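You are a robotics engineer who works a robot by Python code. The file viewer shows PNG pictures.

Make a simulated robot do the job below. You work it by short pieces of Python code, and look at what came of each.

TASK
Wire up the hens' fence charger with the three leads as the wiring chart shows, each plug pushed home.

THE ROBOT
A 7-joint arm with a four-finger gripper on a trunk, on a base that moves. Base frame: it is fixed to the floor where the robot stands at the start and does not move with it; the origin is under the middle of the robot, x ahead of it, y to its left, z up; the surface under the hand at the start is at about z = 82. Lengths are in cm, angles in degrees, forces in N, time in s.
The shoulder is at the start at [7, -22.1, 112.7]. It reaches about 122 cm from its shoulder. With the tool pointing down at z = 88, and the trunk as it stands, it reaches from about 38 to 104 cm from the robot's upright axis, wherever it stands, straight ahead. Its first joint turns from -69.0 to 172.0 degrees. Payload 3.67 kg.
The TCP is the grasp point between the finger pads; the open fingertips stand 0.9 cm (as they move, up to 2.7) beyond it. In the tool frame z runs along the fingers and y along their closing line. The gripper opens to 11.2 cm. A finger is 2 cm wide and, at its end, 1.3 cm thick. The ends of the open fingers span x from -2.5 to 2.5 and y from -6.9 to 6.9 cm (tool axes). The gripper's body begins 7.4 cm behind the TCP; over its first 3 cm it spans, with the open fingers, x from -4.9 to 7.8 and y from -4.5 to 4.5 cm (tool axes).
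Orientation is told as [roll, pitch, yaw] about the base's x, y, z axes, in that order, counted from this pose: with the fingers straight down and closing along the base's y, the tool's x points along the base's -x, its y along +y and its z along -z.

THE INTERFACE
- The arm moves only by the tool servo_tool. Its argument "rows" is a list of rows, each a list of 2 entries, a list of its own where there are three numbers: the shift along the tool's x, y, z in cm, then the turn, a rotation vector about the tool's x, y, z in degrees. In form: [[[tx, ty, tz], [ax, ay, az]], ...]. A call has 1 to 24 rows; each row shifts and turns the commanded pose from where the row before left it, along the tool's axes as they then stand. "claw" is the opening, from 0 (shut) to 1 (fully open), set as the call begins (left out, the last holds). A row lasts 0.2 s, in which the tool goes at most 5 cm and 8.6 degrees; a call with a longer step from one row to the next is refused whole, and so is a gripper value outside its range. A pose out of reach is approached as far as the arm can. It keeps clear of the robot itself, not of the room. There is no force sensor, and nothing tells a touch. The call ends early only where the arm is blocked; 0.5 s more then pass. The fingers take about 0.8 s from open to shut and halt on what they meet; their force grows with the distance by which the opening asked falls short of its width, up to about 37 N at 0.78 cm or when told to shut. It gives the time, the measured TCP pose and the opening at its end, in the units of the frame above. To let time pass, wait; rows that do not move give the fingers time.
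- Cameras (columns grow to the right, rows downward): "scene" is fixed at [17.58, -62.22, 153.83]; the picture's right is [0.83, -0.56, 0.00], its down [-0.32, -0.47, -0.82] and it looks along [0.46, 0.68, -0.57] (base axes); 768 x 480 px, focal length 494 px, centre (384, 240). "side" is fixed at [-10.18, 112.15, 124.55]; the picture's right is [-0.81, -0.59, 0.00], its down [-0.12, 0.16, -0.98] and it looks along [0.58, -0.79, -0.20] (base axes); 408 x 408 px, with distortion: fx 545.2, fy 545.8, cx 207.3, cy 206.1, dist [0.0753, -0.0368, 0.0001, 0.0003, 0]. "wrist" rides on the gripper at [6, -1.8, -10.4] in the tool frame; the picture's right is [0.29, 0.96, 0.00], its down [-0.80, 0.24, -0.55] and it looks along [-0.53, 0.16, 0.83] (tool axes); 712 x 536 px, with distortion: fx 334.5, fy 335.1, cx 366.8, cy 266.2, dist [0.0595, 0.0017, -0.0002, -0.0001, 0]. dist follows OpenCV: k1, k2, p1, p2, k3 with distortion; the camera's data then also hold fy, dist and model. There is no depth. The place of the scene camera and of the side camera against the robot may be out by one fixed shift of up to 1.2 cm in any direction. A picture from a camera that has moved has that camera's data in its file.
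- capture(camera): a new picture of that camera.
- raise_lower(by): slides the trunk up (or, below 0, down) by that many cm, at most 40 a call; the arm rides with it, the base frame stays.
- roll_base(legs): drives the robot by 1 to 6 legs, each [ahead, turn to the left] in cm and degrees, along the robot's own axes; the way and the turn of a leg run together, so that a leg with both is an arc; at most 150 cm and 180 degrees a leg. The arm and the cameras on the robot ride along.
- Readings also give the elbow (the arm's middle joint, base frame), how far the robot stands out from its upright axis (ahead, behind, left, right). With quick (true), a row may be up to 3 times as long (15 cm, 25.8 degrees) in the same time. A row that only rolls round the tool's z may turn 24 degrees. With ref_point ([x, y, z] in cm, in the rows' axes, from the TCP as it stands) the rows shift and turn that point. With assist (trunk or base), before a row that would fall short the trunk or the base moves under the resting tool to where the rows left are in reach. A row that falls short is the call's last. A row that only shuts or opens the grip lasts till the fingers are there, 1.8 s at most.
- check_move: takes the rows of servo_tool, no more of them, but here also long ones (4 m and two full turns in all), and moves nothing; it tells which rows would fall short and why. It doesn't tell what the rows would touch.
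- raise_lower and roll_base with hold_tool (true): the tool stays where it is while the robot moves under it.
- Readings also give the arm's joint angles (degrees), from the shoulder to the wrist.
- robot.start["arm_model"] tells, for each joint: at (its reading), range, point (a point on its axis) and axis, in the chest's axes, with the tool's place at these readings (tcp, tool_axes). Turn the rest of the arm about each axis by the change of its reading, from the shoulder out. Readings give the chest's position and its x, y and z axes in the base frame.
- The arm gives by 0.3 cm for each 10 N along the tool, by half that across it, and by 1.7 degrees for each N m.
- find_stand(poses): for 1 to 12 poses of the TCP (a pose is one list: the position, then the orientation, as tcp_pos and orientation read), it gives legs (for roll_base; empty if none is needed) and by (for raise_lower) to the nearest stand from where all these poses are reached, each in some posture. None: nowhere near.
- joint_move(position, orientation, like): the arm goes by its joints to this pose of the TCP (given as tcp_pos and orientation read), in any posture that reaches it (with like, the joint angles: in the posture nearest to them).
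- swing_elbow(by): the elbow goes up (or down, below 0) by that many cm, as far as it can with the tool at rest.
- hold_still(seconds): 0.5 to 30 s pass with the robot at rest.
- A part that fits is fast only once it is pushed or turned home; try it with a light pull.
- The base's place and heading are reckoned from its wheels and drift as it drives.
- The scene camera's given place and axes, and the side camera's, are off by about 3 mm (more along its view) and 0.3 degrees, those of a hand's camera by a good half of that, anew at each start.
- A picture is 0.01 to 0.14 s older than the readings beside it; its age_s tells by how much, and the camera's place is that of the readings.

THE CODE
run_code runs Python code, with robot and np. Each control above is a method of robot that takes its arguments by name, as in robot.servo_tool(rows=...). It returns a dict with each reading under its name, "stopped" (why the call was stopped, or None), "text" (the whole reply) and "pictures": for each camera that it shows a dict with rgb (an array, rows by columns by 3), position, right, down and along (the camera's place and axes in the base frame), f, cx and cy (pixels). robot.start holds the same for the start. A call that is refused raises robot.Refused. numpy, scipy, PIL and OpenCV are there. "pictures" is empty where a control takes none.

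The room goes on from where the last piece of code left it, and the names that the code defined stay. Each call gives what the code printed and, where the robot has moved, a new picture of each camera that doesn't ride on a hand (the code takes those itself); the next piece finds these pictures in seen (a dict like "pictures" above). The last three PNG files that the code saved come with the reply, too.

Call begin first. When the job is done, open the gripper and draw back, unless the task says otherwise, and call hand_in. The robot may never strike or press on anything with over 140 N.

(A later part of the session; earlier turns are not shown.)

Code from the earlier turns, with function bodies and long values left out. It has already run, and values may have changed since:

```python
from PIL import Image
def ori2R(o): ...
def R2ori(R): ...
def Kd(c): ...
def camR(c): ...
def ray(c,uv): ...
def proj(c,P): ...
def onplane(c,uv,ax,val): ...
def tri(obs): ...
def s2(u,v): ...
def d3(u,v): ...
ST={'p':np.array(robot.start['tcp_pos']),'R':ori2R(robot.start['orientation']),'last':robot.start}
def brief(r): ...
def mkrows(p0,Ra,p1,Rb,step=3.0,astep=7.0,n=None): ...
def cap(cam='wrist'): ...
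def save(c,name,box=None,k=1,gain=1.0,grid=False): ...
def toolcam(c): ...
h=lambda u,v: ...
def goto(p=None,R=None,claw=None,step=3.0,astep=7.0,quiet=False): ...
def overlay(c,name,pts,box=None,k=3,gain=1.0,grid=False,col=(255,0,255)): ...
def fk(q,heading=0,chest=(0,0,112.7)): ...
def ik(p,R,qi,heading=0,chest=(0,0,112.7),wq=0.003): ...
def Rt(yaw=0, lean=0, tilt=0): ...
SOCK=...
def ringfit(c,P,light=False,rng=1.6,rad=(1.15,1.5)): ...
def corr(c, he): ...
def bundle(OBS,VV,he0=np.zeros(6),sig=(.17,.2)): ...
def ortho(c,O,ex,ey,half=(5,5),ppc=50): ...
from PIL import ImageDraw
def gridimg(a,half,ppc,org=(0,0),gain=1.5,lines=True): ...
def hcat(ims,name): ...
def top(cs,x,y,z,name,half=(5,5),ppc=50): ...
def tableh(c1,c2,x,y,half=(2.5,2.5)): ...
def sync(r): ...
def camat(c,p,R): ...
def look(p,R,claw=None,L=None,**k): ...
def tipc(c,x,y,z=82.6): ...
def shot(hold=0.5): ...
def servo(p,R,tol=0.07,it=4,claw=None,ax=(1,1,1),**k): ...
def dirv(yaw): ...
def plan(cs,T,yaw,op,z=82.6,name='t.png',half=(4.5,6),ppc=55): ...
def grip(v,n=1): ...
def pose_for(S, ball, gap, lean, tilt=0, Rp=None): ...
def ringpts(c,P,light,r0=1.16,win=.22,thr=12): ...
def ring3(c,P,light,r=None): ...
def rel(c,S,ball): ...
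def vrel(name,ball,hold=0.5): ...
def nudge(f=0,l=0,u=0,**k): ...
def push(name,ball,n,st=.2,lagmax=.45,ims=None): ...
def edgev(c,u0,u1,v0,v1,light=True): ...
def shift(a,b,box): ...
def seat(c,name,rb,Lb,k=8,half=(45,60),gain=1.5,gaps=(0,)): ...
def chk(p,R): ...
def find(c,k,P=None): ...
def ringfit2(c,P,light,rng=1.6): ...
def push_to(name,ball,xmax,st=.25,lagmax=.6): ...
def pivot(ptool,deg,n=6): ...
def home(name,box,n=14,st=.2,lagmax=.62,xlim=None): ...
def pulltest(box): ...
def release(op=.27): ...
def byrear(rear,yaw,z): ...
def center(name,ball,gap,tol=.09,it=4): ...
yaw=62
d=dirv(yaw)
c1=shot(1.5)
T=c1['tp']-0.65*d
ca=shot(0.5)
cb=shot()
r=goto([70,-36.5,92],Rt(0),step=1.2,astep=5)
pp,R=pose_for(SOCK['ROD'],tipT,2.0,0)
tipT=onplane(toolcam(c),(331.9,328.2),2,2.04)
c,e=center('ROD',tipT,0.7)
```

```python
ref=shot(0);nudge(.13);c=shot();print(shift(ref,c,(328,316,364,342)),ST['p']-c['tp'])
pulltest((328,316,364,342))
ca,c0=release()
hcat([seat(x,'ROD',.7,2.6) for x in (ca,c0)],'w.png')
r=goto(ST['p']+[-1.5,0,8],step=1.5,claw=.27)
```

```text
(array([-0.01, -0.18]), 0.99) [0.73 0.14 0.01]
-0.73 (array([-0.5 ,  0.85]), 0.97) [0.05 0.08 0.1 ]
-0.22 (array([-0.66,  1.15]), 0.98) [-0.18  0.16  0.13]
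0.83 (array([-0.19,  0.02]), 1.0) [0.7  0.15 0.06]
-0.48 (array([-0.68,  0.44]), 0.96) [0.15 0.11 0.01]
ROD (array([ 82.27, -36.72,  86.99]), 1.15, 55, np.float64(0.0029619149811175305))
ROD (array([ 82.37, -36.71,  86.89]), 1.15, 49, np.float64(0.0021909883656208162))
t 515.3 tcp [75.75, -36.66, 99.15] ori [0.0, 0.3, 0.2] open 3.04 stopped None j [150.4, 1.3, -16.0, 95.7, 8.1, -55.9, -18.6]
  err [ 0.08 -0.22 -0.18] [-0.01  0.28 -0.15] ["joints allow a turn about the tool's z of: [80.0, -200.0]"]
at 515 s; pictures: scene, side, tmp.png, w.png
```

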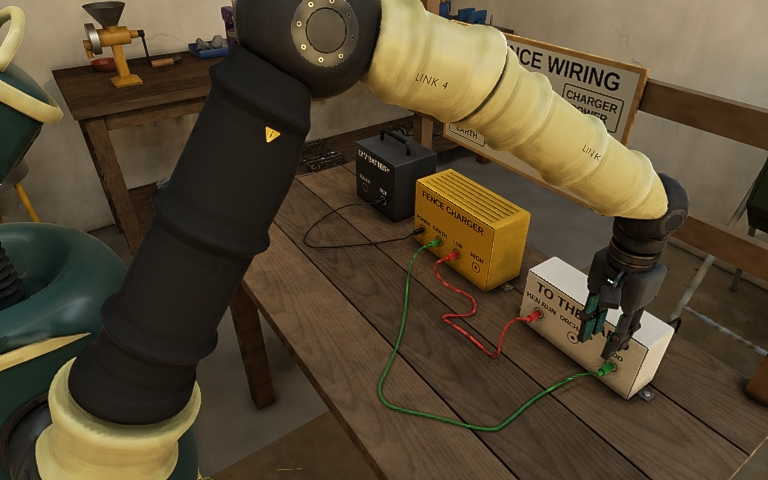

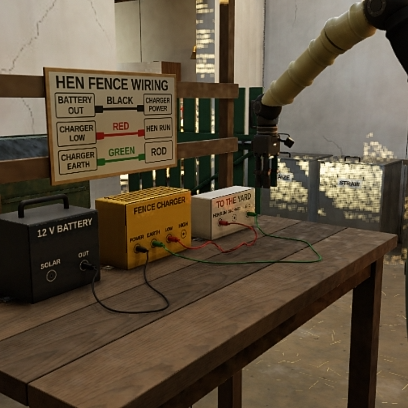

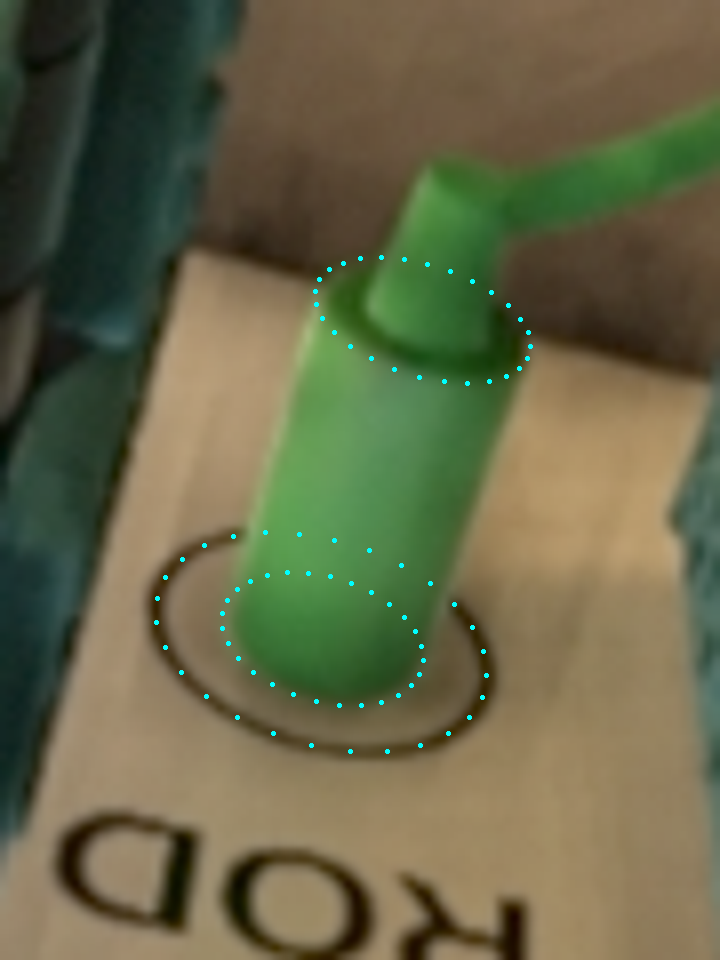

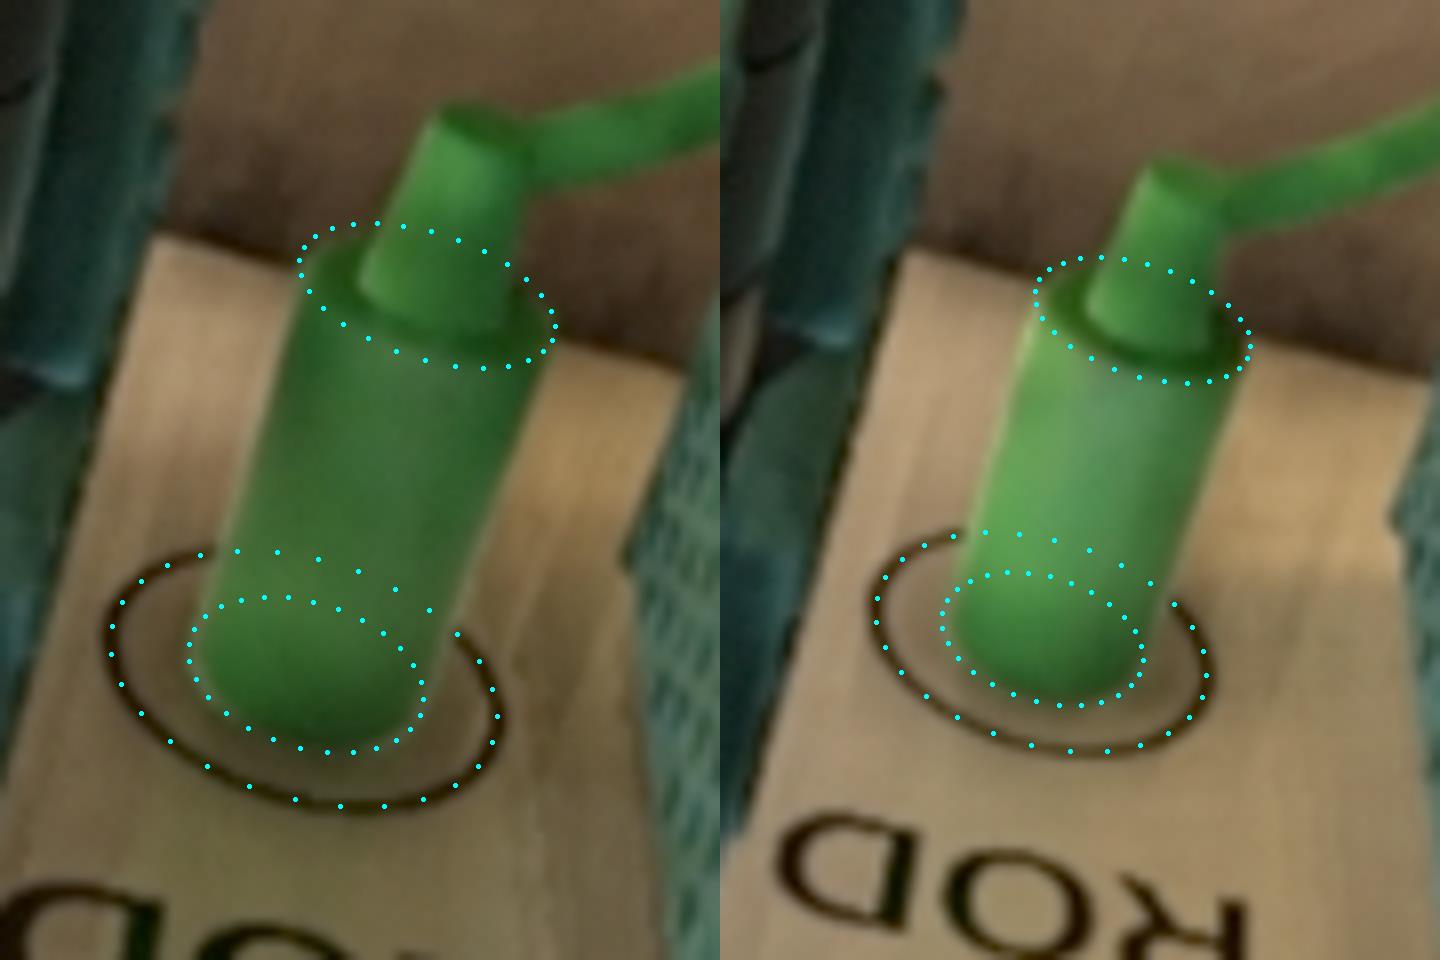

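```python
r=goto([70,-31,102],Rt(50),claw=.2)
r=goto([72,-31,99],Rt(90))
INS={}
for k in ('ROD','HEN','LOW','EARTH','POWER','OUT'):
    S=SOCK[k];tgt=[S[0]-5.6,S[1]+4.0,96]
    t=robot.check_move(rows=mkrows(ST['p'],ST['R'],np.array(tgt),Rt(90))[:24])['text']
    if 'every row' not in t: print(k,t[:300]);continue
    x=look(tgt,Rt(90),step=2,quiet=True)
    if x is None: break
    INS[k]=x
print(ST['last']['joint angles'],ST['last']['elbow'])
ims=[]
for k,x in INS.items():
    uv=proj(x,SOCK[k]-[1.2,0,0]);ims.append(save(x,'tmp.png',(uv[0]-50,uv[1]-35,uv[0]+50,uv[1]+35),6,1.7 if k=='OUT' else 1.3))
    ImageDraw.Draw(ims[-1]).text((5,5),k,fill=(0,255,255))
o=Image.new('RGB',(1200,1260))
for i,im in enumerate(ims): o.paste(im,(600*(i%2),420*(i//2)))
o.save('w.png')
```

```text
t 517.3 tcp [70.12, -31.09, 101.97] ori [-0.1, 0.1, 50.1] open 2.25 stopped None j [159.5, 8.0, -4.3, 104.4, -7.4, -54.7, -52.0]
  err [ 0.12 -0.09 -0.03] [-0.14 -0.01  0.1 ] ["joints allow a turn about the tool's z of: [100.0, -160.0]"]
t 518.9 tcp [71.83, -31.11, 98.69] ori [0.1, -0.1, 90.1] open 2.25 stopped None j [155.9, 16.9, 3.5, 103.2, -20.7, -54.6, -80.8]
  err [-0.17 -0.11 -0.31] [0.1 0.1 0.1] ["joints allow a turn about the tool's z of: [140.0, -120.0]"]
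[124.1, -20.0, 50.8, 54.9, -32.4, -75.7, -34.5] [48.01, -0.91, 127.01]
at 533 s; pictures: scene, side, tmp.png, w.png
```

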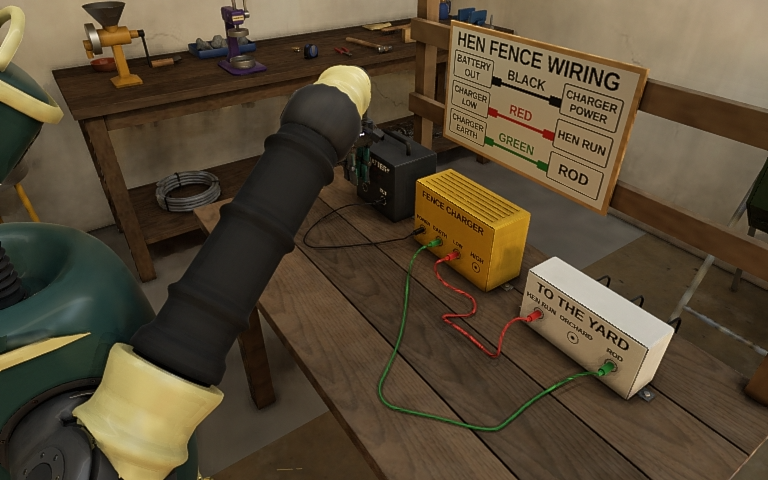

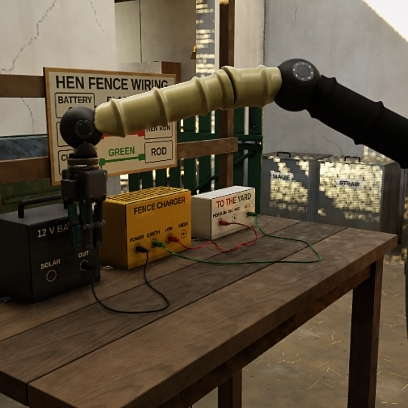

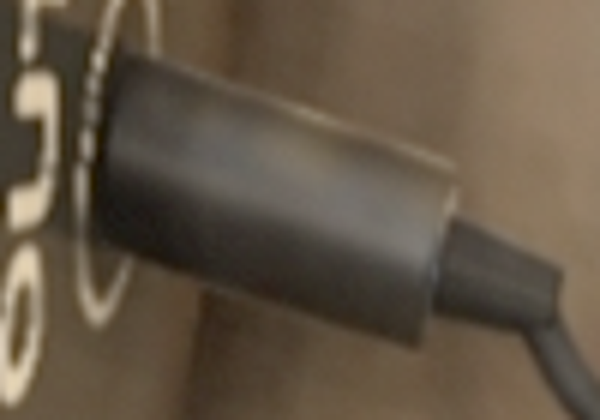

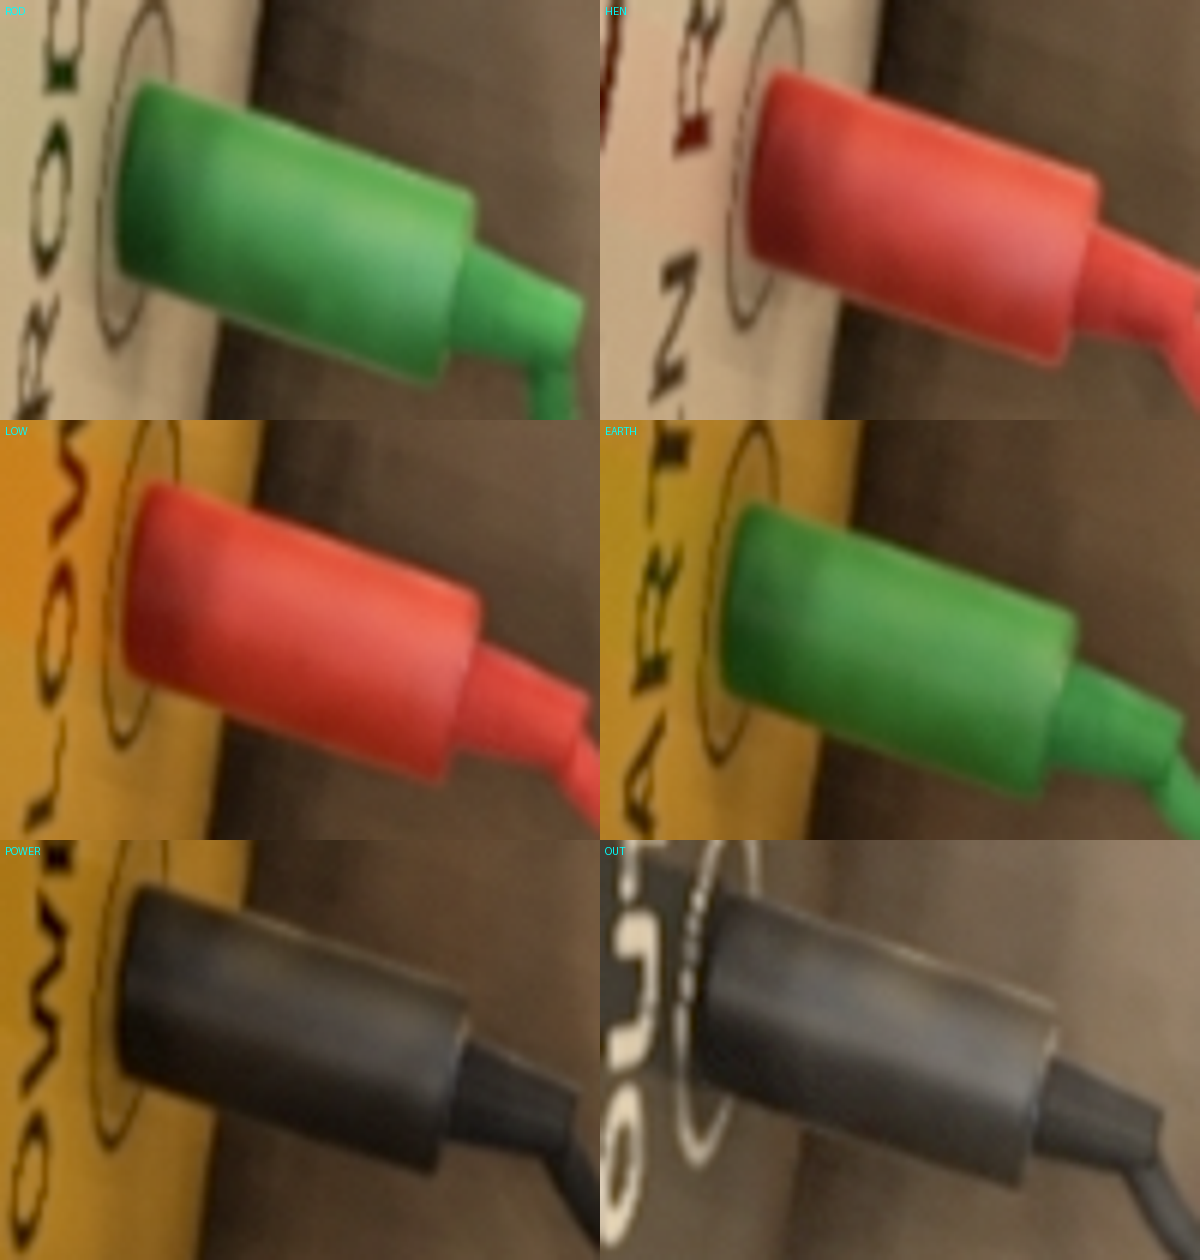

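```python
r=goto([68,30,104],Rt(60),step=2)
r=goto([58,14,116],Rt(0),claw=1.0)
r=robot.swing_elbow(by=15);sync(r)
r=robot.hold_still(seconds=3);brief(r);ST['last']=r
s=cap('scene');save(s,'s.png',(280,10,700,450),3,1.3)
```

```text
t 534.5 tcp [67.74, 29.89, 103.83] ori [-0.1, 0.1, 60.1] open 2.25 stopped None j [140.8, -12.6, 49.4, 76.0, -23.3, -70.3, -4.1]
  err [-0.26 -0.11 -0.17] [-0.14 -0.04  0.1 ] ["joints allow a turn about the tool's z of: [10.0, -190.0]"]
t 536.7 tcp [57.88, 13.93, 115.69] ori [0.3, -0.2, -0.2] open 11.2 stopped None j [163.4, -0.8, 41.7, 97.4, -11.0, -69.7, 45.5]
  err [-0.12 -0.07 -0.31] [ 0.3 -0.2 -0.2] ["joints allow a turn about the tool's z of: [130.0, -260.0]"]
t 540.3 tcp [57.93, 13.71, 115.63] ori [0.0, 0.2, -0.2] open 11.2 stopped None j [165.9, -4.0, 38.0, 97.1, -5.9, -69.5, 40.8]
at 540 s; pictures: scene, side, s.png
```

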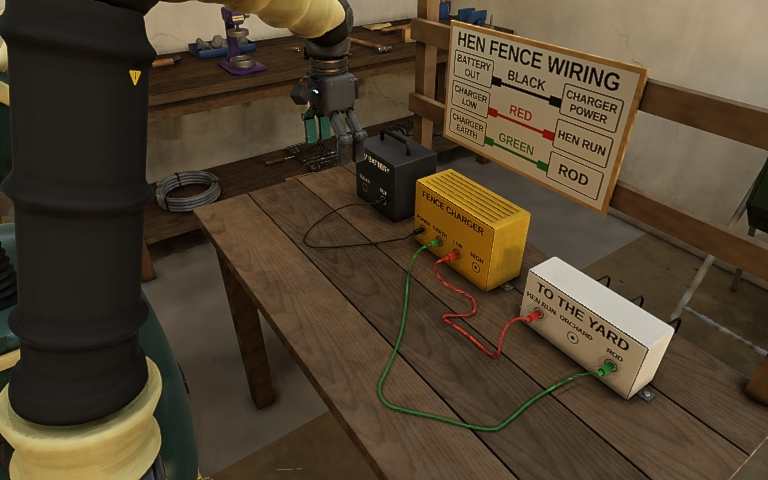

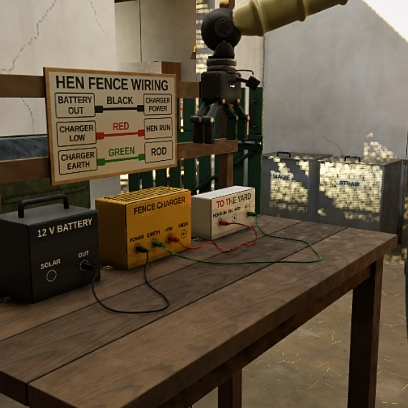

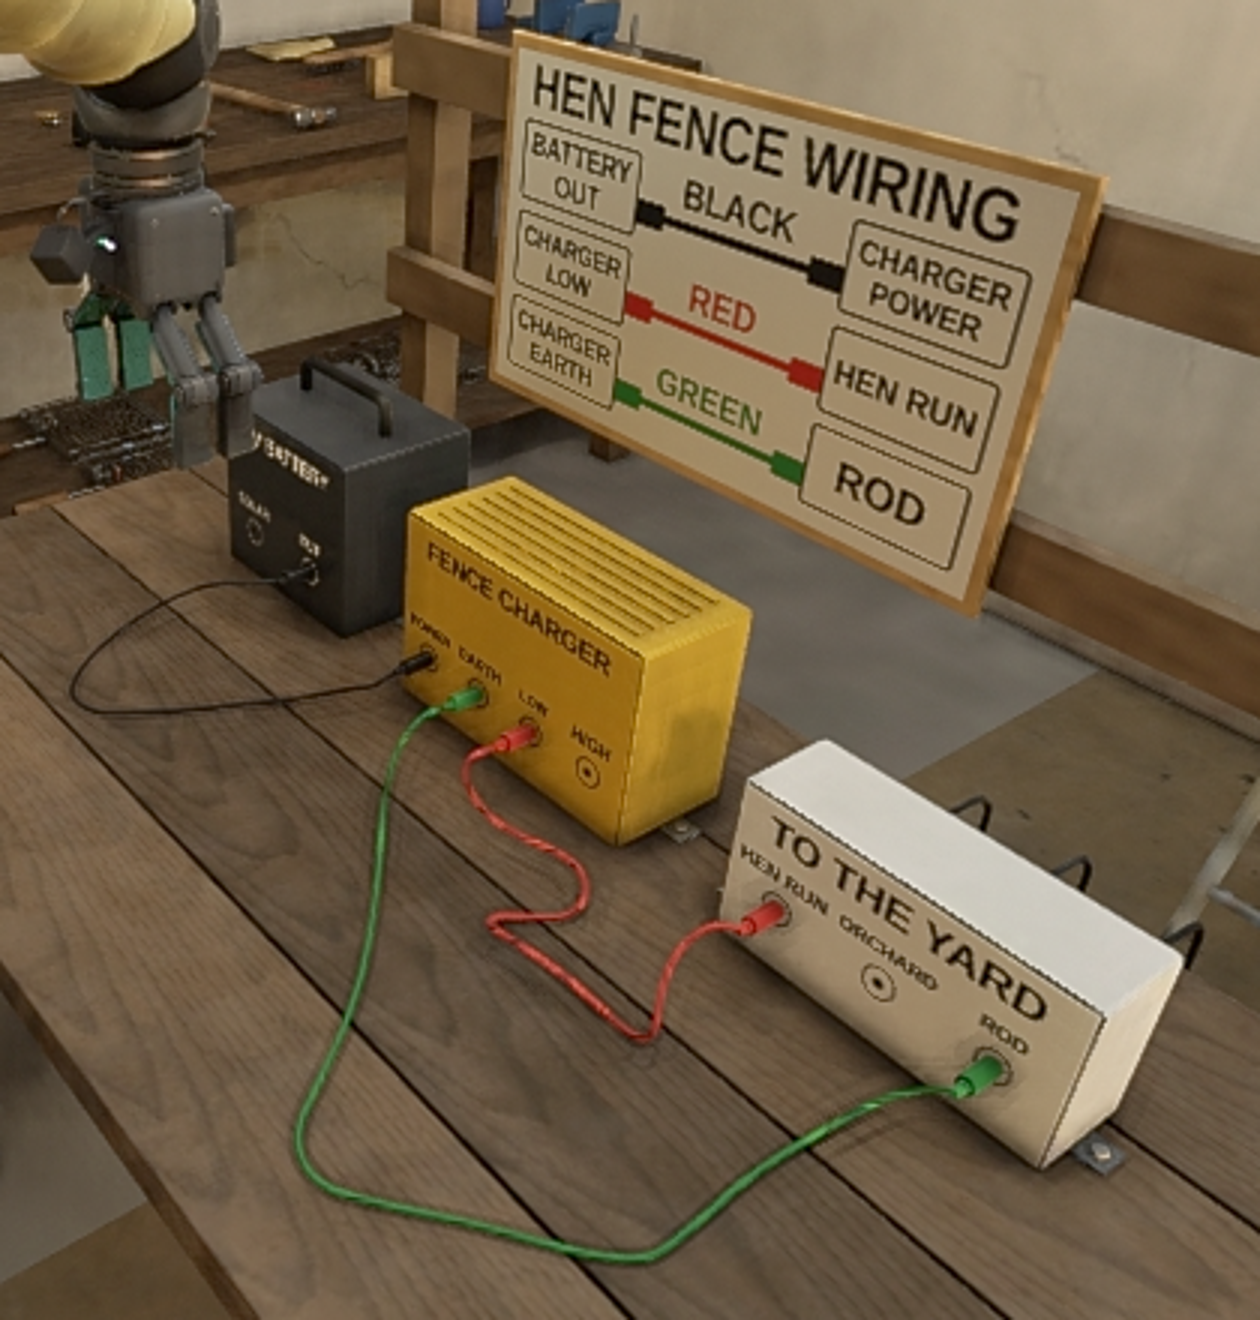

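Request:
hand_in()

```text
Handed in.
```

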